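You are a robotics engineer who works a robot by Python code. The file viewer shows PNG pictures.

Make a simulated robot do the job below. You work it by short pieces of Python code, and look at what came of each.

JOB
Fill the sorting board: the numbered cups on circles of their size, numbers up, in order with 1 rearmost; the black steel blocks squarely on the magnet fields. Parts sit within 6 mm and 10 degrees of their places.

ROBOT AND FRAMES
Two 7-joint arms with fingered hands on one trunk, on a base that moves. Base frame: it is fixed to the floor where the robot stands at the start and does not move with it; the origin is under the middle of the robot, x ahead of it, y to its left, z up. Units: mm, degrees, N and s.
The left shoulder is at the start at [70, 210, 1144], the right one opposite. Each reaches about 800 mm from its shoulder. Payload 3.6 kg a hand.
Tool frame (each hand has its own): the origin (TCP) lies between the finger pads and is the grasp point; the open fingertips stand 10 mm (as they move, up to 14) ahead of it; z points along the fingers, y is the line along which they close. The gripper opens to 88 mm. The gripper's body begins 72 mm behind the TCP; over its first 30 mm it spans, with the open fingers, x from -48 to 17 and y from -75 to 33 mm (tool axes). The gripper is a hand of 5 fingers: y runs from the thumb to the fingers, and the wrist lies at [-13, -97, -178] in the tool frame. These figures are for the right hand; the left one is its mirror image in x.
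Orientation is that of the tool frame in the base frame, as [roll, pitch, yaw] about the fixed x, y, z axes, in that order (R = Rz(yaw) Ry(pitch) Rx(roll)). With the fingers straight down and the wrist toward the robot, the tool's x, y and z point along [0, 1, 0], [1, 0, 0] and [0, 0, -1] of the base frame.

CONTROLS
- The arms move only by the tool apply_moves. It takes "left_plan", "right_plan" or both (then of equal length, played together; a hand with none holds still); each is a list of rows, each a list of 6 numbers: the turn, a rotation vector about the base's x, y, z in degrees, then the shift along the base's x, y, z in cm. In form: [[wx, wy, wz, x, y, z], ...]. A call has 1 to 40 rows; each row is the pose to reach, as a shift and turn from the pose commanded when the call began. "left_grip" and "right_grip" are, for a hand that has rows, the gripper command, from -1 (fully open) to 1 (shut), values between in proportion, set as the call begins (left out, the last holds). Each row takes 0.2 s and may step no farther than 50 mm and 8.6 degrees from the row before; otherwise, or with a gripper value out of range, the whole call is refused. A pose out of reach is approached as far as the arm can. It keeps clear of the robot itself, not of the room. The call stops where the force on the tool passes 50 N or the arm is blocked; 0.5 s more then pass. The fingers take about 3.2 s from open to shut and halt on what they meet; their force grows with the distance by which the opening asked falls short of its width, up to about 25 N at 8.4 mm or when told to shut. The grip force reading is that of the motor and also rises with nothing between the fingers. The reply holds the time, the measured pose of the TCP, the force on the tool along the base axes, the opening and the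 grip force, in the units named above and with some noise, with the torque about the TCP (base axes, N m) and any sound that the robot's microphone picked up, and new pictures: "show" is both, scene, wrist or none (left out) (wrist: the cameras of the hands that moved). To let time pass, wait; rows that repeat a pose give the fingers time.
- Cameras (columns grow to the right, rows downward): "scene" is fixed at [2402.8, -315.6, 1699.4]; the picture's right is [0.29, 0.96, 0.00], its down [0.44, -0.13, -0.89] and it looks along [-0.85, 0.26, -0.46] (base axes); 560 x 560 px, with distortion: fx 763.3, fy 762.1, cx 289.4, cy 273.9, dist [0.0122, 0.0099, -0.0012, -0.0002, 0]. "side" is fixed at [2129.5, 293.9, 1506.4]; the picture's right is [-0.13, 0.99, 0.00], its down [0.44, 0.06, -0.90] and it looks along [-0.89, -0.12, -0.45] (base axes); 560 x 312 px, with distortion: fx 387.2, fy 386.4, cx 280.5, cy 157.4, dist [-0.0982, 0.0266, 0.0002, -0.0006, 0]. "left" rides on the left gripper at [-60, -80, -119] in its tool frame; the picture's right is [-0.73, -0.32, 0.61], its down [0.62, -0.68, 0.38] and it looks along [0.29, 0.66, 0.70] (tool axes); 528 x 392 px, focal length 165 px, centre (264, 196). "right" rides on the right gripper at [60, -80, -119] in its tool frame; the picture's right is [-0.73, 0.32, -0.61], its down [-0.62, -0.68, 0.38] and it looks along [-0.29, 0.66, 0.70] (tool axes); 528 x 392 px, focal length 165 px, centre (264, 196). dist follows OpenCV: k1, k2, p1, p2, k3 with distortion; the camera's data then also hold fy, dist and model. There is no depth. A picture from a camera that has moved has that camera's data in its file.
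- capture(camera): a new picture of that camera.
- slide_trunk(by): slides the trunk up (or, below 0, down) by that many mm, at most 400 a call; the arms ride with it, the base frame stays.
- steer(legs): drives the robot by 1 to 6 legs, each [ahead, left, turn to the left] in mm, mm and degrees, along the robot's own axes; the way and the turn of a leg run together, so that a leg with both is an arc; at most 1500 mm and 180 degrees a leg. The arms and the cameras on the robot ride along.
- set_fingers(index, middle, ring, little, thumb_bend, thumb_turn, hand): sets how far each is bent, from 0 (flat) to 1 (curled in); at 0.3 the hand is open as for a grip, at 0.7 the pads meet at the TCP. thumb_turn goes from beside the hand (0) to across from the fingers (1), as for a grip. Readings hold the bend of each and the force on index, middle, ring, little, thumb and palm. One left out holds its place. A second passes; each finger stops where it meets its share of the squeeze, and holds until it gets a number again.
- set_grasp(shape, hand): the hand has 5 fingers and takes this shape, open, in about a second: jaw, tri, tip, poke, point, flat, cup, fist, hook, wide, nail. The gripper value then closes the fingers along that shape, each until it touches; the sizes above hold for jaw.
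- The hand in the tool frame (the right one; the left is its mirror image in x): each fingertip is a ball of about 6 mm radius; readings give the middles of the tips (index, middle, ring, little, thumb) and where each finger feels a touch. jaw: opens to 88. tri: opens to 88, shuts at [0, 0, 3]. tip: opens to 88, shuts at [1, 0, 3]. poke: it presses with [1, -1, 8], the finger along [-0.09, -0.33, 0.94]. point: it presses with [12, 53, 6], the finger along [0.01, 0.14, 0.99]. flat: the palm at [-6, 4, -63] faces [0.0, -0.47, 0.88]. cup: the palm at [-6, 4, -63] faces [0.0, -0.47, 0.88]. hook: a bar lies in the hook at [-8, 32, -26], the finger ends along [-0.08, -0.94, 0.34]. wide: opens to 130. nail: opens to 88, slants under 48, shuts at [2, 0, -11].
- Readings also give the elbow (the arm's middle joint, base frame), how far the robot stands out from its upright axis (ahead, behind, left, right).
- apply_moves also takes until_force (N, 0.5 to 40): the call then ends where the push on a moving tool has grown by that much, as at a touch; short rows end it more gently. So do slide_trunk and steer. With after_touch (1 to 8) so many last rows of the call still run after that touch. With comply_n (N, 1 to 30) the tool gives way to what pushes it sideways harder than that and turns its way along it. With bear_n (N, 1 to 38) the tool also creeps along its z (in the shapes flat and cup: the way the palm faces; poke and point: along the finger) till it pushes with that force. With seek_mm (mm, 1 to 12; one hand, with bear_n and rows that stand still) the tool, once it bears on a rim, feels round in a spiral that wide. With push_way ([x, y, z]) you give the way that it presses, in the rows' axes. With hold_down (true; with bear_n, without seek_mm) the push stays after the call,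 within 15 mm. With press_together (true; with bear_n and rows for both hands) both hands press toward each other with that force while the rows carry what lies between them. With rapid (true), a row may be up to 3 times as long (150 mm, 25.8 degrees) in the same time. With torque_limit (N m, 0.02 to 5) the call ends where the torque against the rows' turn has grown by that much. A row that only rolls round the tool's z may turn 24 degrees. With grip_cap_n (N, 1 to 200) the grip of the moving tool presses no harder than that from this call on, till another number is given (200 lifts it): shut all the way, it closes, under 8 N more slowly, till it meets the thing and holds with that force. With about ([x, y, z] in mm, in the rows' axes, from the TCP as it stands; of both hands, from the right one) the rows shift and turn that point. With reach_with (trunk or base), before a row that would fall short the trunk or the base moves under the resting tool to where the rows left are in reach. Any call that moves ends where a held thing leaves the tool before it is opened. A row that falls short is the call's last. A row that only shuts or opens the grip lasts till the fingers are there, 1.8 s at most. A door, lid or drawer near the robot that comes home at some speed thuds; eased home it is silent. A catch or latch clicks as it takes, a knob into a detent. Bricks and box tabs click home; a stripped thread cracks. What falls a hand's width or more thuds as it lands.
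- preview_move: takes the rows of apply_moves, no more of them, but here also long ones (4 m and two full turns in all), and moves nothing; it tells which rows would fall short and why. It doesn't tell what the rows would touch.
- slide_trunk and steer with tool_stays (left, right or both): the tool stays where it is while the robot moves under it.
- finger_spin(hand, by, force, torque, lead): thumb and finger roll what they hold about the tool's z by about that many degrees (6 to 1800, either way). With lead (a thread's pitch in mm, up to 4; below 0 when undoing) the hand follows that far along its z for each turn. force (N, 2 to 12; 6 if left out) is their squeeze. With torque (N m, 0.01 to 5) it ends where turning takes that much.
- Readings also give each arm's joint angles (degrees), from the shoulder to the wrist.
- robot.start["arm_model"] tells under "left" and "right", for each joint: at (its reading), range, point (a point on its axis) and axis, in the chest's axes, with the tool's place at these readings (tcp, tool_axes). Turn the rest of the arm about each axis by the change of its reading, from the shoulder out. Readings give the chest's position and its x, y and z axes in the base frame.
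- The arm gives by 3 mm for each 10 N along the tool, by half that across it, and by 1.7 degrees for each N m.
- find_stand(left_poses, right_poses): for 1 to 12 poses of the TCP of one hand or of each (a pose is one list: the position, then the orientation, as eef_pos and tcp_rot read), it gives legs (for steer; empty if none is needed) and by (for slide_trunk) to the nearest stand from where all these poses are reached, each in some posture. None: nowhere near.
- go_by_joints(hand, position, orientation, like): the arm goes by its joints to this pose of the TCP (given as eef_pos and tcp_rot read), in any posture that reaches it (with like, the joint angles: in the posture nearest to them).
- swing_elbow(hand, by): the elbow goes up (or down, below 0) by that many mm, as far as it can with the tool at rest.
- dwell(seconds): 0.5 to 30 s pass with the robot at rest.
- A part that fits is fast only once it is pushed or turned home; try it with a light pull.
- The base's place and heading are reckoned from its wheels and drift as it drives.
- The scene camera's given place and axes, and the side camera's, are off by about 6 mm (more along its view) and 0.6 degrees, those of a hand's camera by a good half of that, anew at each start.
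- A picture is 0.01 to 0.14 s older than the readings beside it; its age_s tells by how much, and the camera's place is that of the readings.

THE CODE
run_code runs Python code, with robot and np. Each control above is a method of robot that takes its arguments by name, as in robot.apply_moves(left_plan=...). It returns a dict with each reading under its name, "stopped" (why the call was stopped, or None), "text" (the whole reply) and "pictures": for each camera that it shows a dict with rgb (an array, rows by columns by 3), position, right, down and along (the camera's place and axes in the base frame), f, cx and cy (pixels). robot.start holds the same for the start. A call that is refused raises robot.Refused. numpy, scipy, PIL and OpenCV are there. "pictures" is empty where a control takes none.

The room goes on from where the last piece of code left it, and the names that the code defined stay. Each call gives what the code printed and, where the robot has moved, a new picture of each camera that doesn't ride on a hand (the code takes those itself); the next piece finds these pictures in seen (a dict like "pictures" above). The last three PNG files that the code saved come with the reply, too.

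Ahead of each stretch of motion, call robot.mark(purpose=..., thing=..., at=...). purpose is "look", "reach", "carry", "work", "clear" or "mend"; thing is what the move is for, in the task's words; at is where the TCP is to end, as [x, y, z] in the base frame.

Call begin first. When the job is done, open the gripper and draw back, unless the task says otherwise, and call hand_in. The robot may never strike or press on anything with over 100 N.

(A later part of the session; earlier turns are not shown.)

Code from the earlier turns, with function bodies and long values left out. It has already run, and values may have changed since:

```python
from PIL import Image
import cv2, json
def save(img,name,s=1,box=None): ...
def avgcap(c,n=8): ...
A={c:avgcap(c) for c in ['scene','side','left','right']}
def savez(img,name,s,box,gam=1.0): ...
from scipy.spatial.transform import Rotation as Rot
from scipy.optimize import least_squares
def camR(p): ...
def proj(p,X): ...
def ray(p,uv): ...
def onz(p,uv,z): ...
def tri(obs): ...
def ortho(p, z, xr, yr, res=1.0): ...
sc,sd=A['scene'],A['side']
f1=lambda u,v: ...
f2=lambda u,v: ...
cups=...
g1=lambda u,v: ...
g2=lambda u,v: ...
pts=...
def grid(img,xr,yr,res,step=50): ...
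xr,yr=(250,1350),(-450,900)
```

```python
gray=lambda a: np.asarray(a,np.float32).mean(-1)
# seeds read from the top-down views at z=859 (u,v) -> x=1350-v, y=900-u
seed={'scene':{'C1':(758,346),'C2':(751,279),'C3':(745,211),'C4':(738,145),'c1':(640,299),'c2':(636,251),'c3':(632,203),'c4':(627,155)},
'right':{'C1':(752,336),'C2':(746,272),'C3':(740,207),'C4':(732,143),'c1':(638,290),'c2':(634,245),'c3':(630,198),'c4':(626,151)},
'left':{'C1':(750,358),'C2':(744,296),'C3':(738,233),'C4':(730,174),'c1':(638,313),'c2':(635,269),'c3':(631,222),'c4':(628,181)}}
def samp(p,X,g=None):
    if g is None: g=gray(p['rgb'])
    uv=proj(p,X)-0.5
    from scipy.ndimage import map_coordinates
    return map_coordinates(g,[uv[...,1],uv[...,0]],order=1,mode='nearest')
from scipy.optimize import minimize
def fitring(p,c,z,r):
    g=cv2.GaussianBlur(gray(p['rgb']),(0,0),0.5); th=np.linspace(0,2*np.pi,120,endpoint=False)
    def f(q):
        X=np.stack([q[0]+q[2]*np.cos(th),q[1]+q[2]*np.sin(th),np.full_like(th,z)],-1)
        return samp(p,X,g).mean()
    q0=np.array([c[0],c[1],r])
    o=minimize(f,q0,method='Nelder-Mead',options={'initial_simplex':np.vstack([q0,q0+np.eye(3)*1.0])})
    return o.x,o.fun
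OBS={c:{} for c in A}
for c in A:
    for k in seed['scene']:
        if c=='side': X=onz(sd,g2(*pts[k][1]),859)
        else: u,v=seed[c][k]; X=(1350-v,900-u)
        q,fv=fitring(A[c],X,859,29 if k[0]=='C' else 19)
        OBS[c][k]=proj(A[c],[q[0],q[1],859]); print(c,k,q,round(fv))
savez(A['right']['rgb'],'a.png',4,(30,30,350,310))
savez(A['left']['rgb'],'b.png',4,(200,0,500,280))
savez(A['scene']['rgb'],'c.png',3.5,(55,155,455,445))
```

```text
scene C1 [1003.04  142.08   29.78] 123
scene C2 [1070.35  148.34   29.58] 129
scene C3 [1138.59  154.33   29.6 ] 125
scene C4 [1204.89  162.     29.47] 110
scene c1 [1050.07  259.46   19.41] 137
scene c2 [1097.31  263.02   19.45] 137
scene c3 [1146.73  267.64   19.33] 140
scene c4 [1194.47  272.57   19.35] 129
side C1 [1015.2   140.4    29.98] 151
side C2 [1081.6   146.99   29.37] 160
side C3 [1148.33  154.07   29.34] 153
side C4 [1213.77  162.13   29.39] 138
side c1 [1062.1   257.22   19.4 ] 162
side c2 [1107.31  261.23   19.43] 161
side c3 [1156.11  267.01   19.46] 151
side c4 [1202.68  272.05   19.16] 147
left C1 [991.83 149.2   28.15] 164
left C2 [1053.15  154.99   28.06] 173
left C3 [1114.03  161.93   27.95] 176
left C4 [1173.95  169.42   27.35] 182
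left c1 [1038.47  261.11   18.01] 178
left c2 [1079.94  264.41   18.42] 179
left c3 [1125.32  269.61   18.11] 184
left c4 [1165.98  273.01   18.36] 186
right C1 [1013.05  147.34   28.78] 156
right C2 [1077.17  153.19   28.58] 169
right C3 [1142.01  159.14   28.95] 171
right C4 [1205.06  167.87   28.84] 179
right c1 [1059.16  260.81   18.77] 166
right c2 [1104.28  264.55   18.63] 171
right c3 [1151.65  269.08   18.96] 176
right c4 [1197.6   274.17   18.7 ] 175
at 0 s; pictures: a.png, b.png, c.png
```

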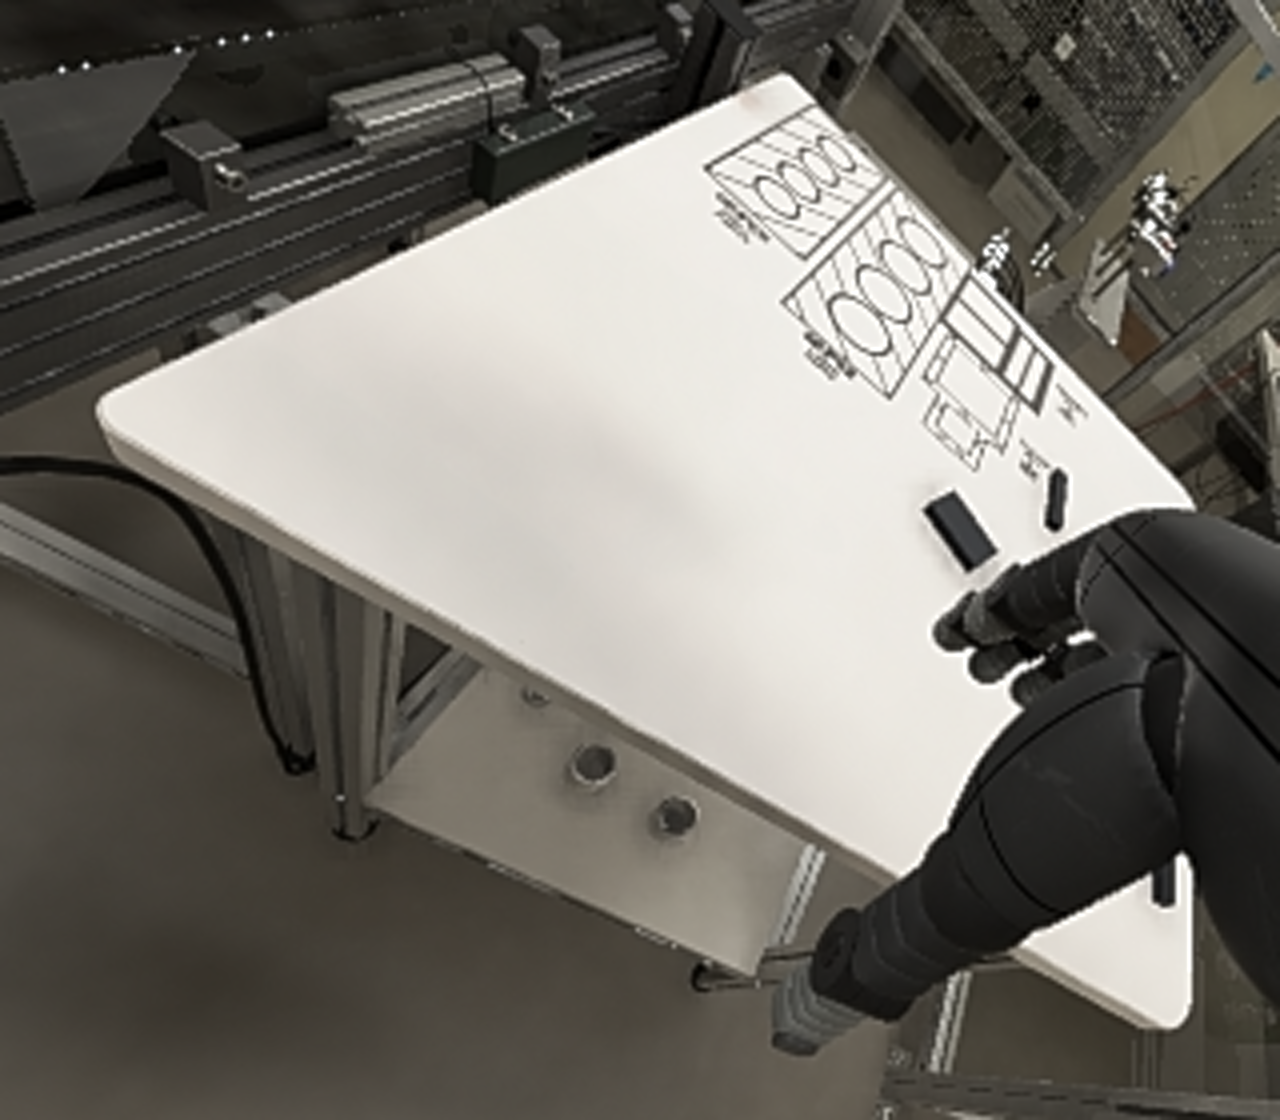

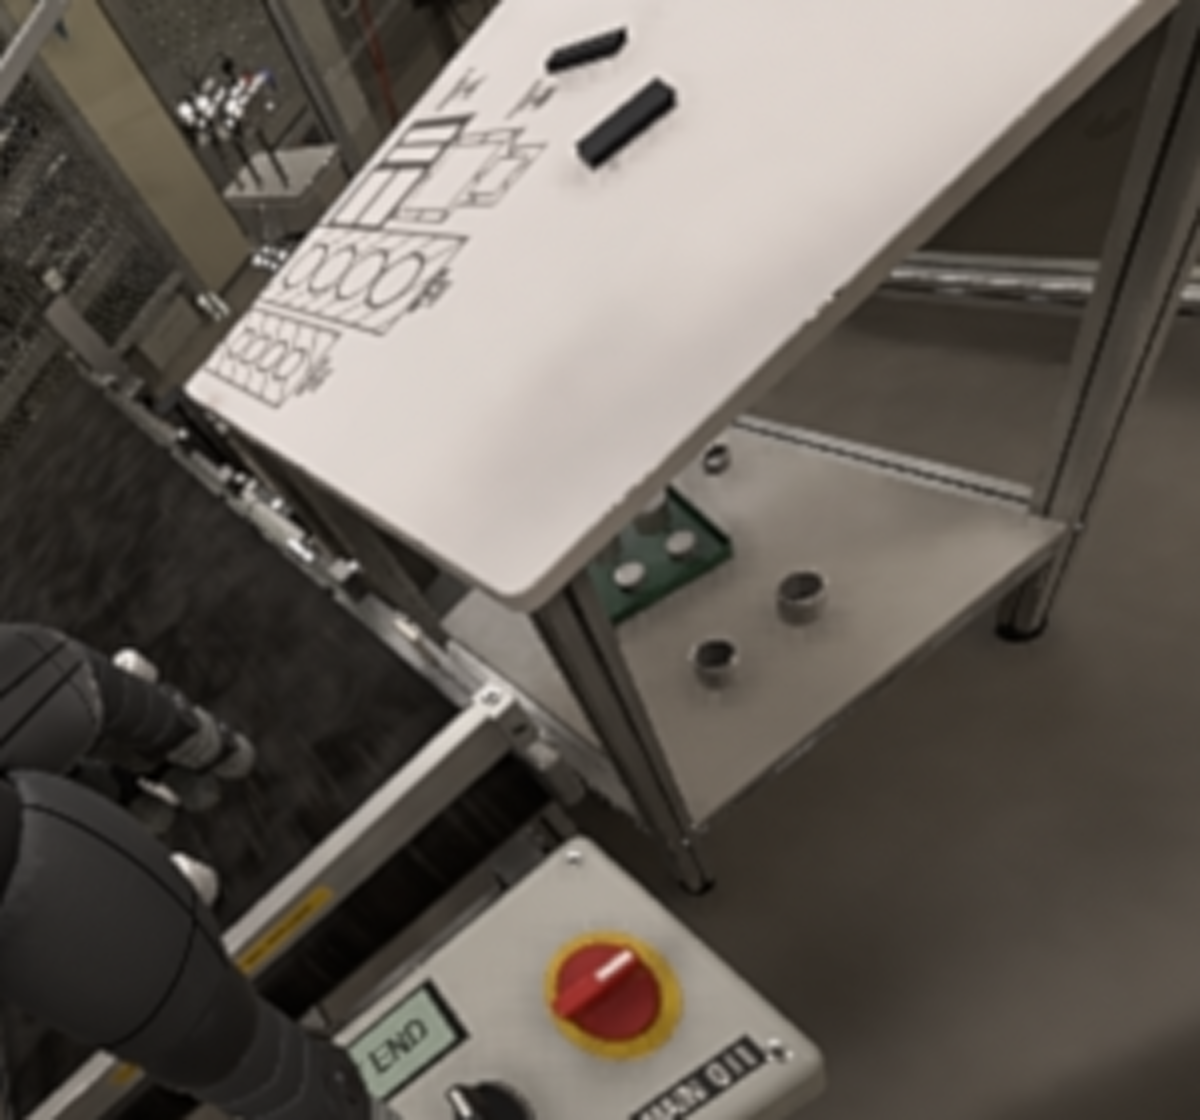

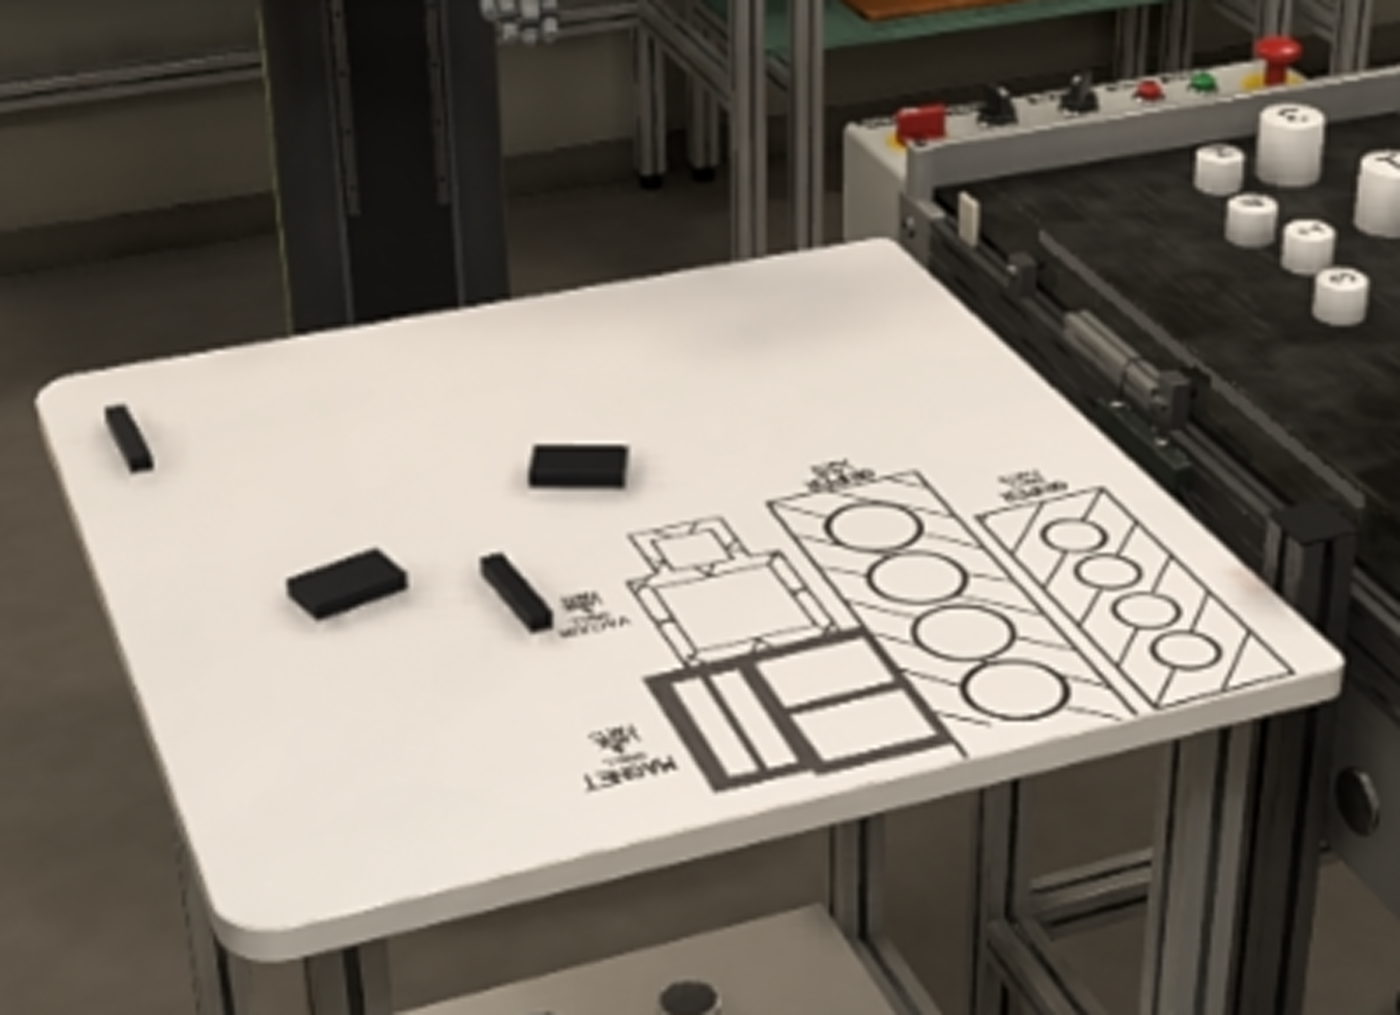

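```python
def poseR(rpy): return Rot.from_euler('xyz',rpy,degrees=True).as_matrix()
st=robot.start
def tipsW(r,h): return np.array(r[h+'_eef_pos'])+np.array(r[h+'_fingertips'])@poseR(r[h+'_tcp_rot']).T
def zoom(p,box,s,marks=None,gam=1.0,lines=None):
    x0,y0,x1,y1=box
    a=np.clip(np.asarray(p['rgb'],dtype=np.float32),0,255)[y0:y1,x0:x1]; a=255*(a/255)**gam
    a=np.ascontiguousarray(np.clip(cv2.resize(a,None,fx=s,fy=s,interpolation=cv2.INTER_CUBIC),0,255).astype(np.uint8))
    if marks is not None:
        for u,v in proj(p,np.array(marks)).reshape(-1,2): cv2.drawMarker(a,(int((u-x0)*s),int((v-y0)*s)),(255,0,0),cv2.MARKER_CROSS,9)
    if lines is not None:
        for L in lines:
            q=((proj(p,np.array(L))-[x0,y0])*s).round().astype(np.int32); cv2.polylines(a,[q],False,(255,0,0),1)
    return a
def hcat(L):
    H=max(a.shape[0] for a in L); return np.hstack([np.pad(a,((0,H-a.shape[0]),(0,4),(0,0))) for a in L])
def vcat(L):
    W=max(a.shape[1] for a in L); return np.vstack([np.pad(a,((0,4),(0,W-a.shape[1]),(0,0))) for a in L])
def sv(a,n): Image.fromarray(np.asarray(a).astype(np.uint8)).save(n)
T=np.vstack([tipsW(st,'left'),tipsW(st,'right')])
sv(hcat([zoom(sc,(175,100,230,180),11,T,0.6),zoom(sc,(305,60,360,140),11,T,0.6)]),'a.png')
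sv(hcat([zoom(sd,(243,55,278,100),17,T,0.6),zoom(sd,(345,40,380,85),17,T,0.6)]),'b.png')
sv(vcat([zoom(sc,(290,155,470,225),7,None,0.8),zoom(sd,(330,103,470,145),9,None,0.8)]),'c.png')
```

```text
at 0 s; pictures: a.png, b.png, c.png
```

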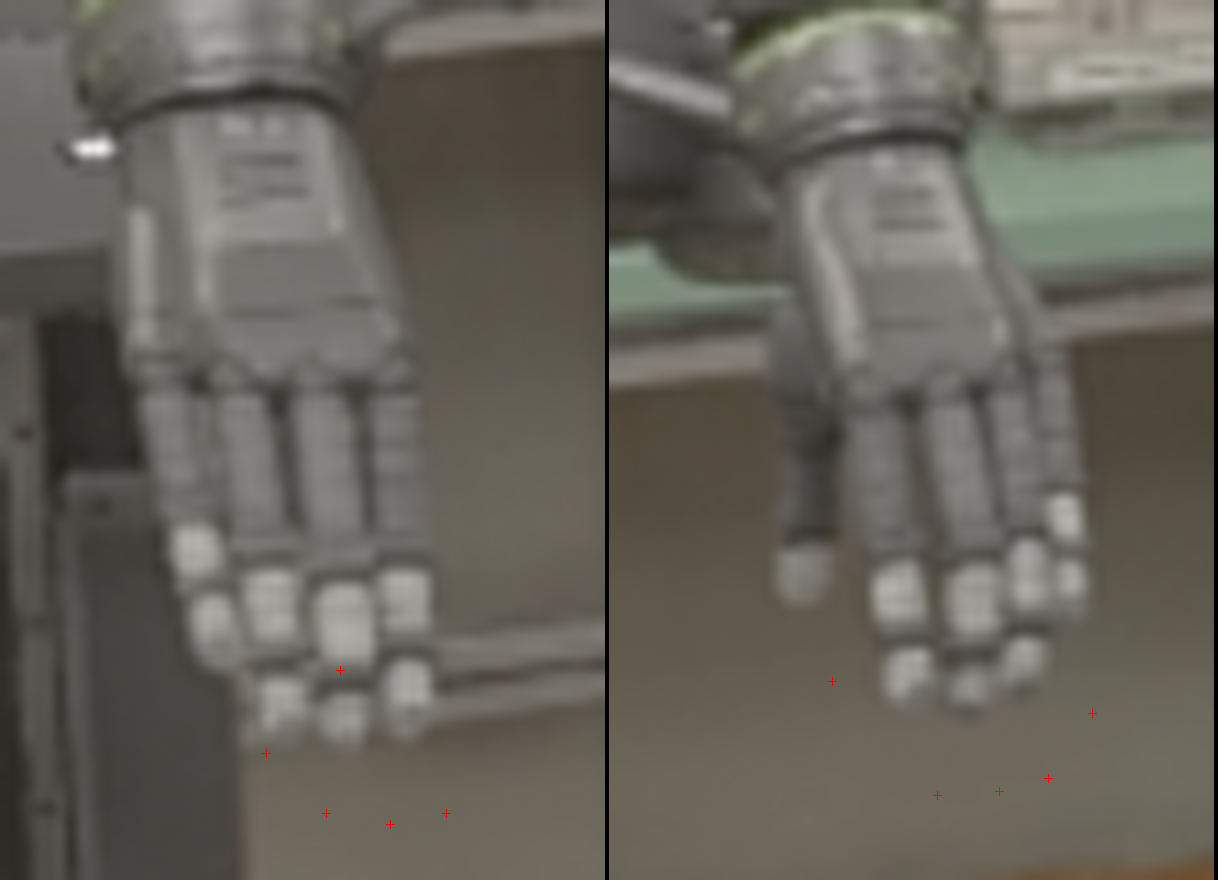

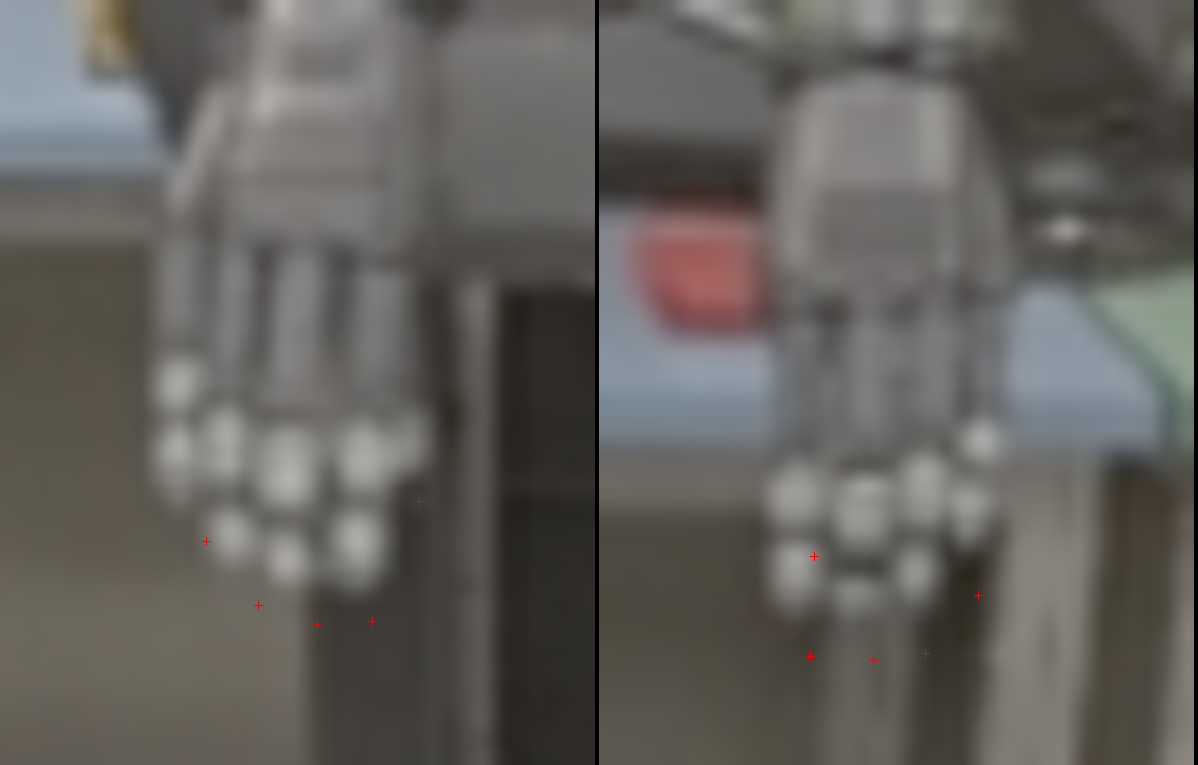

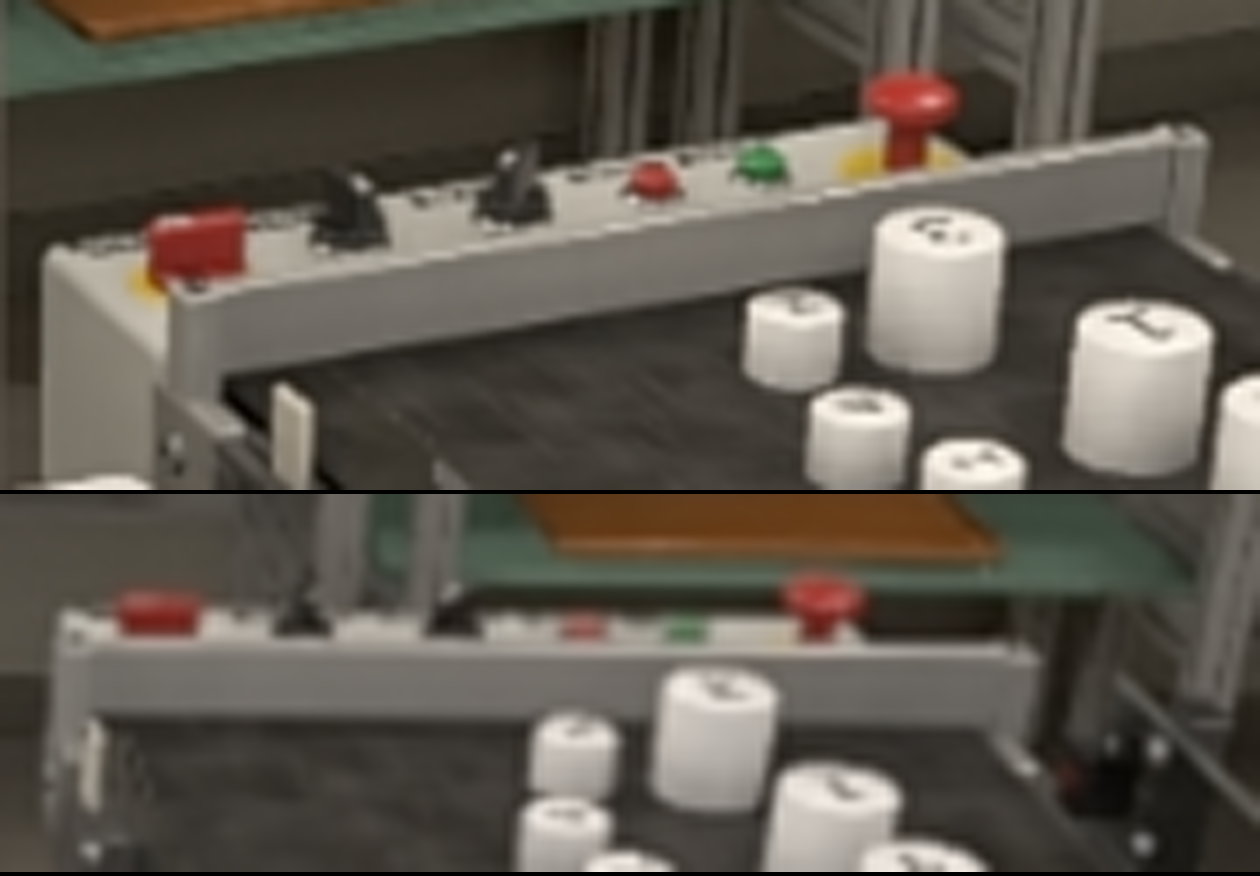

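```python
def adj(p,d):
    # d: rotvec(deg, camera axes), shift (mm, camera axes)
    R=camR(p); q=dict(p); R2=Rot.from_rotvec(np.radians(d[:3])).as_matrix().T@R
    q['right'],q['down'],q['along']=R2; q['position']=p['position']+np.asarray(d[3:6])@R
    return q
TL,TR=tipsW(st,'left'),tipsW(st,'right')
known={'scene':[(TR[i],(175+u/11,100+v/11)) for i,(u,v) in enumerate([(405,716),(345,724),(283,716),(221,652)])]+
 [(TL[i],(305+(u-609)/11,60+v/11)) for i,(u,v) in enumerate([(905,692),(968,692),(1019,675),(1065,610),(803,585)])],
 'side':[(TR[i],(243+u/17,55+v/17)) for i,(u,v) in enumerate([(352,570),(293,572),(234,552),(182,486),(400,452)])]+
 [(TL[i],(345+(u-599)/17,40+v/17)) for i,(u,v) in enumerate([(793,595),(856,598),(910,590),(963,532)])]}
free={k:{'scene':f1(*a),'side':f2(*b)} for k,(a,b) in cups.items()}
free['red']={'scene':(290+652/7,155+174/7),'side':(330+583/9,103+(625-494)/9),'left':(533.5/2,645/2)}
free['green']={'scene':(290+761/7,155+157/7),'side':(330+686/9,103+(627-494)/9),'left':(497.5/2,672/2)}
free['estop']={'scene':(290+911/7,155+99/7),'side':(330+823/9,103+(596-494)/9),'left':(436/2,691/2)}
free['bolt']={'scene':(290+197/7,155+286/7),'side':(330+77/9,103+(638-494)/9),'left':(200+491/4,699/4)}
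# table edges
def edgepts(p,a,b,n=25,w=3.0):
    from scipy.ndimage import map_coordinates
    g=gray(p['rgb']); out=[]
    for t in np.linspace(0,1,n):
        X=np.array(a)*(1-t)+np.array(b)*t
        uv=proj(p,X); d=proj(p,X+(np.array(b)-a)*0.01)-uv; d/=np.linalg.norm(d); nn=np.array([-d[1],d[0]])
        s=np.linspace(-w-2,w+2,int(20*(w+2))+1)
        pr=np.mean([map_coordinates(g,(uv+k*d+s[:,None]*nn-0.5)[:,::-1].T,order=1) for k in (-1.5,-0.5,0.5,1.5)],0)
        from scipy.ndimage import gaussian_filter1d
        gr=np.abs(gaussian_filter1d(pr,7,order=1)); i=np.argmax(gr[20:-20])+20
        out.append(uv+s[i]*nn)
    return np.array(out)
def E(c,a,b): return edgepts(A[c],onz(A[c],a,850),onz(A[c],b,850))
s_=lambda u,v:(55+u/3.5,155+v/3.5); r_=lambda u,v:(30+u/4,30+v/4); l_=lambda u,v:(200+u/4,v/4)
EDG={'scene':{'near':E('scene',s_(90,372),s_(850,240)),'left':E('scene',s_(910,254),s_(1320,638)),'right':E('scene',s_(45,425),s_(205,885)),'far':E('scene',s_(300,924),s_(1300,675))},
'side':{'near':E('side',g2(390,88),g2(1080,93)),'left':E('side',g2(1111,115),g2(1194,520)),'right':E('side',g2(330,110),g2(80,500)),'far':E('side',g2(120,541),g2(1160,556))},
'right':{'near':E('right',r_(160,457),r_(880,875)),'left':E('right',r_(130,381),r_(750,84))},
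'left':{'near':E('left',l_(560,561),l_(1120,22)),'left':E('left',l_(200,398),l_(485,587))}}
names=list(seed['scene']); fn=list(free); cn=['scene','side','left','right']
def unpack(x):
    cams={c:adj(A[c],x[6*i:6*i+6]) for i,c in enumerate(cn)}
    z,yaw,e1,e2,e3,e4=x[24:30]; C=x[30:46].reshape(8,2); F=x[46:].reshape(-1,3)
    return cams,z,yaw,dict(near=e1,far=e2,left=e3,right=e4),C,F
def res(x,verbose=False):
    cams,z,yaw,ed,C,F=unpack(x); r=[]
    ex=np.array([np.cos(np.radians(yaw)),np.sin(np.radians(yaw)),0]); ey=np.array([-ex[1],ex[0],0])
    for i,c in enumerate(cn):
        sg=np.array([.45,.45,.45,4,4,8]) if i<2 else np.array([.25,.25,.25,2.2,2.2,3.5])
        r.append(x[6*i:6*i+6]/sg)
        a=(proj(cams[c],np.c_[C,np.full(8,z)])-np.array([OBS[c][k] for k in names])).ravel(); r.append(a/0.2)
        if verbose: print(c,'circ',a.std())
        for X,uv in known.get(c,[]): r.append((proj(cams[c],X)-uv)/0.7)
        for k,U in EDG[c].items():
            n=ex if k in('near','far') else ey
            W=onz(cams[c],U,z); dd=W@n-ed[k]
            u2=proj(cams[c],W+n)-U; t=proj(cams[c],W+np.cross(n,[0,0,1]))-U; t/=np.linalg.norm(t,axis=1)[:,None]
            a=dd*np.abs(u2[:,0]*t[:,1]-u2[:,1]*t[:,0]); r.append(a/1.2)
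            if verbose: print(c,k,a.mean().round(2),a.std().round(2))
    for k,X in zip(fn,F):
        for c,uv in free[k].items():
            r.append((proj(cams[c],X)-uv)/0.4)
            if verbose: print(k,c,X,r[-1]*.4)
    return np.concatenate(r)
x0=np.r_[np.zeros(24),848,5.6,620,1280,230,-420,np.array([onz(sc,OBS['scene'][k],859)[:2] for k in names]).ravel(),np.array([tri([(A[c],uv) for c,uv in free[k].items()])[0] for k in fn]).ravel()]
o=least_squares(res,x0,loss='soft_l1'); res(o.x,True)
print(o.x[:24].reshape(4,6)); print(o.x[24:30]); print(o.x[30:46].reshape(8,2))
print(np.sqrt(np.diag(np.linalg.inv(o.jac.T@o.jac)))[24:50])
CAM,ZT,YAW,ED,CC,FF=unpack(o.x); xBA=o.x.copy()
```

```text
scene circ 0.044247289919265485
scene near 0.0 0.13
scene left -0.21 0.09
scene right 0.03 0.08
scene far -0.02 0.78
side circ 0.055381535068068324
side near -0.11 0.08
side left 0.03 0.08
side right -0.06 0.08
side far -0.68 1.52
left circ 0.11559114009915832
left near 0.04 0.12
left left 0.2 0.17
right circ 0.08261848166328384
right near -0.01 0.17
right left 0.01 0.1
L3 scene [578.53 641.67 901.3 ] [-0.01  0.11]
L3 side [578.53 641.67 901.3 ] [ 0.03 -0.16]
L1 scene [691.81 673.91 901.21] [-0.    0.08]
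L1 side [691.81 673.91 901.21] [ 0.02 -0.12]
L4 scene [769.69 694.47 899.38] [ 0.   -0.04]
L4 side [769.69 694.47 899.38] [-0.01  0.06]
L2 scene [879.3  666.6  899.72] [ 0.   -0.01]
L2 side [879.3  666.6  899.72] [-0.    0.01]
Sa scene [583.64 577.75 878.22] [-0.    0.03]
Sa side [583.64 577.75 878.22] [ 0.01 -0.04]
Sb scene [682.63 559.76 877.93] [-0.    0.07]
Sb side [682.63 559.76 877.93] [ 0.02 -0.11]
Sc scene [740.86 579.46 877.97] [-0.    0.08]
Sc side [740.86 579.46 877.97] [ 0.02 -0.12]
Sd scene [825.85 564.04 877.89] [-0.   -0.05]
Sd side [825.85 564.04 877.89] [-0.01  0.07]
red scene [353.99 615.57 846.09] [-0.07 -0.  ]
red side [353.99 615.57 846.09] [-0.07  0.12]
red left [353.99 615.57 846.09] [-0.09  0.02]
green scene [348.23 670.53 845.9 ] [-0.06  0.05]
green side [348.23 670.53 845.9 ] [-0.1   0.08]
green left [348.23 670.53 845.9 ] [-0.11  0.02]
estop scene [356.04 738.41 870.3 ] [ 0.16 -0.38]
estop side [356.04 738.41 870.3 ] [0.11 0.01]
estop left [356.04 738.41 870.3 ] [ 0.29 -0.03]
bolt scene [526.54 343.34 891.6 ] [-0.13  0.06]
bolt side [526.54 343.34 891.6 ] [-0.14 -0.08]
bolt left [526.54 343.34 891.6 ] [-0.13  0.07]
[[-0.72  0.24 -0.16  1.24 -3.79  9.37]
 [-0.3   0.16  0.2  -0.6   5.03  3.37]
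 [ 0.28 -0.23 -0.46 -0.32  0.54  3.11]
 [-0.13  0.1  -0.18  1.54  2.41  0.63]]
[ 850.77    6.04  630.56 1281.39  227.42 -422.62]
[[1023.63  144.27]
 [1088.9   150.48]
 [1154.85  156.93]
 [1219.3   164.91]
 [1069.79  260.29]
 [1115.24  264.09]
 [1163.2   269.13]
 [1209.48  274.11]]
[1.11 0.13 1.77 2.44 1.91 2.47 2.07 1.03 2.16 1.11 2.26 1.18 2.34 1.26 2.14 1.16 2.2  1.22 2.28 1.3  2.34 1.36 7.7  3.55 3.43 7.11]
at 0 s; pictures: none, as the robot has not moved
```

```python
from scipy.spatial import ConvexHull
from scipy.ndimage import map_coordinates, gaussian_filter1d
def Rz(a): return Rot.from_euler('z',a,degrees=True).as_matrix()
def boxpts(x,y,yaw,L,W,H,z0):
    c=np.array([[i*L/2,j*W/2,k*H] for k in (0,1) for i,j in ((-1,-1),(1,-1),(1,1),(-1,1))])
    return c@Rz(yaw).T+[x,y,z0]
def cylpts(x,y,r,z0,z1,n=48):
    th=np.linspace(0,2*np.pi,n,endpoint=False)
    return np.vstack([np.c_[x+r*np.cos(th),y+r*np.sin(th),np.full(n,z)] for z in (z0,z1)])
def hulldist(uv,U):
    eq=ConvexHull(uv).equations
    return (U@eq[:,:2].T+eq[:,2]).max(1)
def siledges(p,pts3,sign,w=2.5,step=1.0,ming=8,cornergap=1.0):
    # sign=+1: outside brighter. returns subpixel edge points round the hull
    g=gray(p['rgb']); uv=proj(p,pts3); V=uv[ConvexHull(uv).vertices]; V=np.vstack([V,V[:1]])
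    seg=np.linalg.norm(np.diff(V,axis=0),axis=1); cs=np.r_[0,np.cumsum(seg)]; out=[]
    s=np.linspace(-w-1.5,w+1.5,int(20*(w+1.5))+1)
    for t in np.arange(0,cs[-1],step):
        i=np.searchsorted(cs,t,'right')-1
        if len(pts3)<=8 and (t-cs[i]<cornergap or cs[i+1]-t<cornergap): continue
        d=(V[i+1]-V[i])/seg[i]; q=V[i]+d*(t-cs[i]); nn=np.array([d[1],-d[0]])
        if not(3<q[0]<g.shape[1]-3 and 3<q[1]<g.shape[0]-3): continue
        pr=map_coordinates(g,(q+s[:,None]*nn-0.5)[:,::-1].T,order=1)
        gr=sign*gaussian_filter1d(pr,5,order=1)*10; j=np.argmax(gr[15:-15])+15
        if gr[j]>ming and 15<j<len(s)-16: out.append(q+s[j]*nn)
    return np.array(out).reshape(-1,2)
def fitshape(model,q0,views,sign,iters=4,prior=None,keep=None,ming=12,w0=3):
    q=np.array(q0,float)
    for it in range(iters):
        U=[siledges(p,model(q),sign,w=w0 if it<2 else 1.5,ming=ming) for p in views]
        if keep: U=[u[keep(p,u)] if len(u) else u for p,u in zip(views,U)]
        def r(q):
            L=[hulldist(proj(p,model(q)),u) for p,u in zip(views,U) if len(u)]
            if prior: L.append(prior(q))
            return np.concatenate(L)
        o=least_squares(r,q,loss='soft_l1',f_scale=0.3,diff_step=None); q=o.x
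    return q,np.median(np.abs(o.fun)),[len(u) for u in U]
SC,SD=CAM['scene'],CAM['side']
B0={'W1':(s_(578,462),74,60,40),'W2':(s_(347,578),116,60,40),'N1':(s_(516,587),12,80,15),'N2':(s_(129,433),7,80,15)}
BL={}
for k,(uv,yw,L,W) in B0.items():
    X=onz(SC,uv,ZT+12)
    views=[SC,SD]+([CAM['left'],CAM['right']] if k in('W1','N1') else [])
    q,e,n=fitshape(lambda q:boxpts(*q,ZT),[X[0],X[1],yw,L,W,12],views,1,iters=6); BL[k]=q; print(k,q,e,n)
CU={}
for k,X in zip(fn[:8],FF[:8]): CU[k]=np.array([X[0],X[1],25 if k[0]=='L' else 17.5,848,X[2]])
for rep in range(2):
  for k in CU:
    keep=lambda p,u:np.all([hulldist(proj(p,cylpts(*CU[j])),u)>2 for j in CU if j!=k],0)
    q,e,n=fitshape(lambda q:cylpts(*q),CU[k],[SC,SD],-1,keep=keep); CU[k]=q
    if rep: print(k,q,e,n)
xr,yr=(940,1320),(-120,360)
sv(grid(ortho(SC,ZT,xr,yr,0.4),xr,yr,0.4),'a.png')
sv(vcat([hcat([ortho(p,CU[k][4],(CU[k][0]-30,CU[k][0]+30),(CU[k][1]-30,CU[k][1]+30),0.35).astype(np.uint8) for k in CU]) for p in (SC,SD)]),'b.png')
```

```text
W1 [905.5  -18.05  72.15  59.99  34.51  11.75] 0.19865843861211374 [66, 36, 60, 46]
W2 [1007.58 -181.95  110.65   60.53   36.5    11.21] 0.0957948732726095 [75, 40]
N1 [1045.61  -86.93   12.1    76.2    13.58   10.81] 0.19487659813131586 [54, 25, 41, 26]
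N2 [ 784.91 -293.69    8.94   74.75   13.36   12.21] 0.09787378474183583 [42, 18]
L3 [577.03 642.67  25.5  849.64 900.5 ] 0.10087659935433635 [75, 49]
L1 [690.66 674.3   25.74 849.64 900.72] 0.10181716241524441 [79, 37]
L4 [770.83 693.88  25.45 849.06 900.2 ] 0.09924425553017002 [65, 19]
L2 [879.88 666.17  25.75 849.11 900.17] 0.09656960250880786 [69, 41]
Sa [584.99 577.5   18.56 850.7  878.05] 0.10294339352141435 [44, 24]
Sb [681.64 560.63  18.61 849.35 877.25] 0.09569923645904055 [46, 15]
Sc [742.05 579.18  18.55 850.36 878.58] 0.09722485488555321 [45, 15]
Sd [826.3  563.87  18.51 849.76 878.02] 0.0992905209178474 [46, 26]
at 0 s; pictures: a.png, b.png
```

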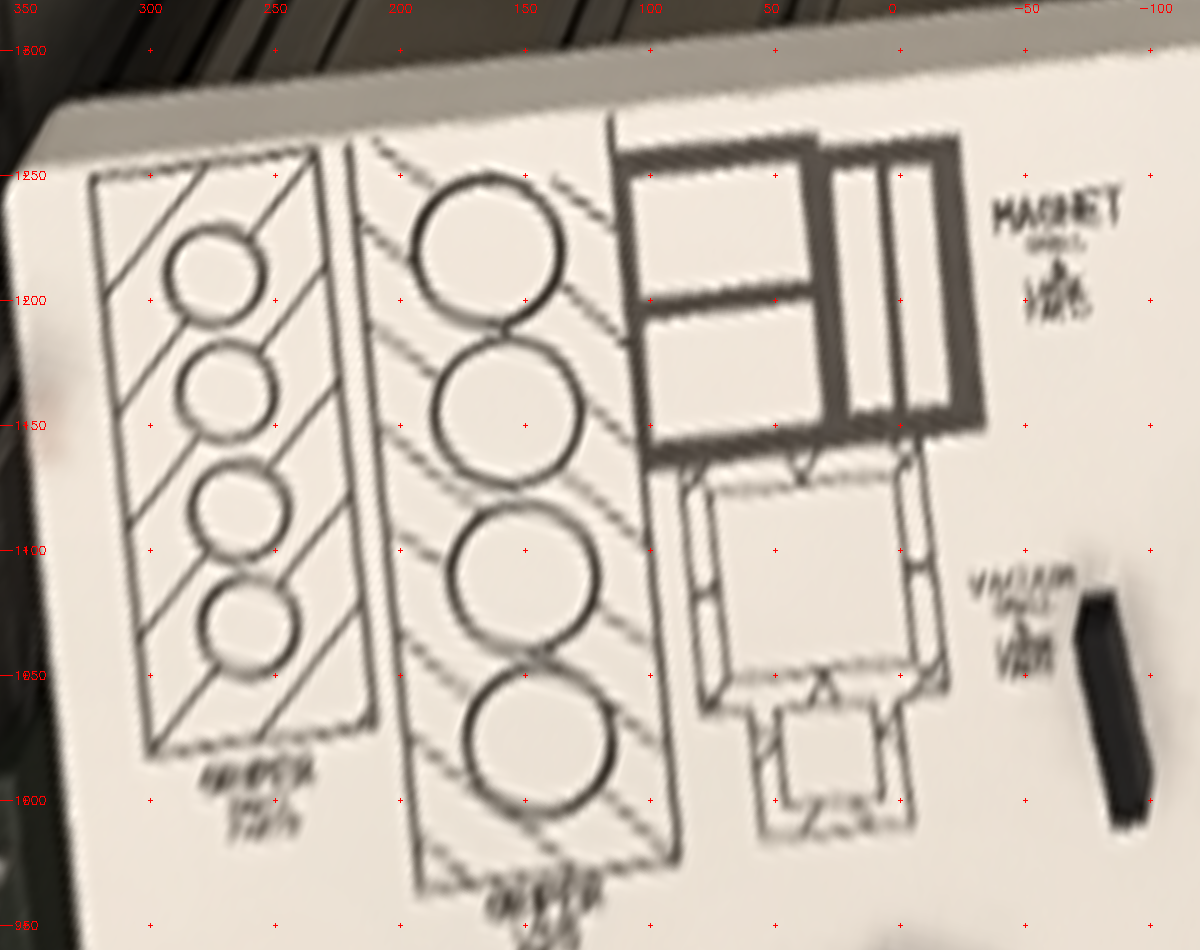

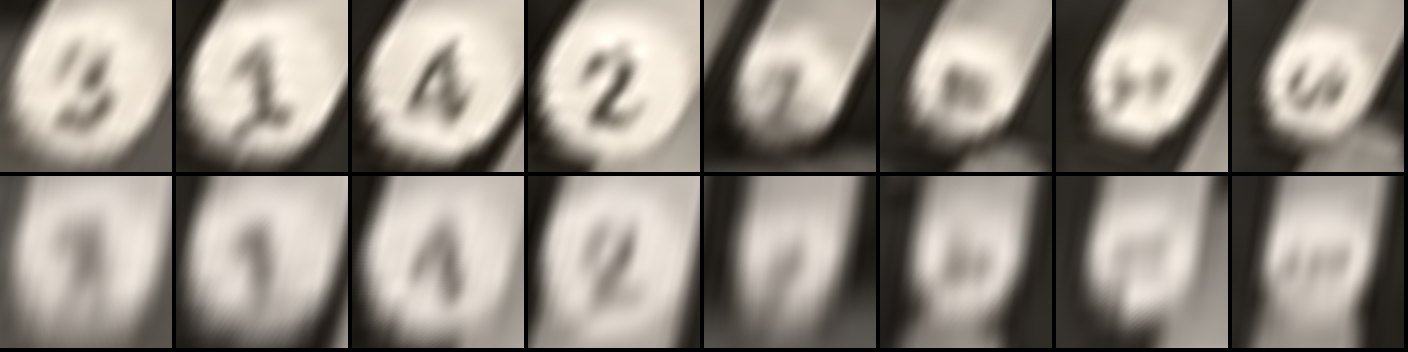

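```python
xr,yr=(-400,1700),(-1100,1000)
def og(p,z,xr,yr,res,step,gam=0.6): return grid(255*(ortho(p,z,xr,yr,res)/255)**gam,xr,yr,res,step)
sv(og(CAM['left'],0,xr,yr,2,100),'a.png'); sv(og(CAM['right'],0,xr,yr,2,100),'b.png')
sv(zoom(SD,(0,0,560,312),2.6,None,0.7),'c.png')
for nm,kw in {'L far':dict(left_poses=[[1219,165,885,180,0,96]]),
 'L far+cups':dict(left_poses=[[1219,165,885,180,0,96],[691,674,885,180,0,130]]),
 'L far yaw+cups':dict(left_poses=[[1219,165,885,180,0,20],[691,674,885,180,0,130]]),
 'R far':dict(right_poses=[[1230,75,860,180,0,96]]),
 'R far yaw':dict(right_poses=[[1205,-10,860,180,0,186]]),
 }.items():
    try: print(nm,robot.find_stand(**kw))
    except Exception as e: print(nm,e)
```

```text
L far {'stopped': None, 'text': 'legs: [[375.0, 75.0, 0.0], [0.0, 0.0, -60.0]]\nby: -100.0', 'legs': [[375.0, 75.0, 0.0], [0.0, 0.0, -60.0]], 'by': -100.0, 'pictures': {}}
L far+cups {'stopped': None, 'text': 'legs: [[375.0, 75.0, 0.0], [0.0, 0.0, -60.0]]\nby: -100.0', 'legs': [[375.0, 75.0, 0.0], [0.0, 0.0, -60.0]], 'by': -100.0, 'pictures': {}}
L far yaw+cups {'stopped': None, 'text': 'legs: None\nby: None', 'legs': None, 'by': None, 'pictures': {}}
R far {'stopped': None, 'text': 'legs: [[375.0, 75.0, 0.0], [0.0, 0.0, 60.0]]\nby: -100.0', 'legs': [[375.0, 75.0, 0.0], [0.0, 0.0, 60.0]], 'by': -100.0, 'pictures': {}}
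R far yaw {'stopped': None, 'text': 'legs: None\nby: None', 'legs': None, 'by': None, 'pictures': {}}
at 0 s; pictures: scene, side, a.png, b.png, c.png
```

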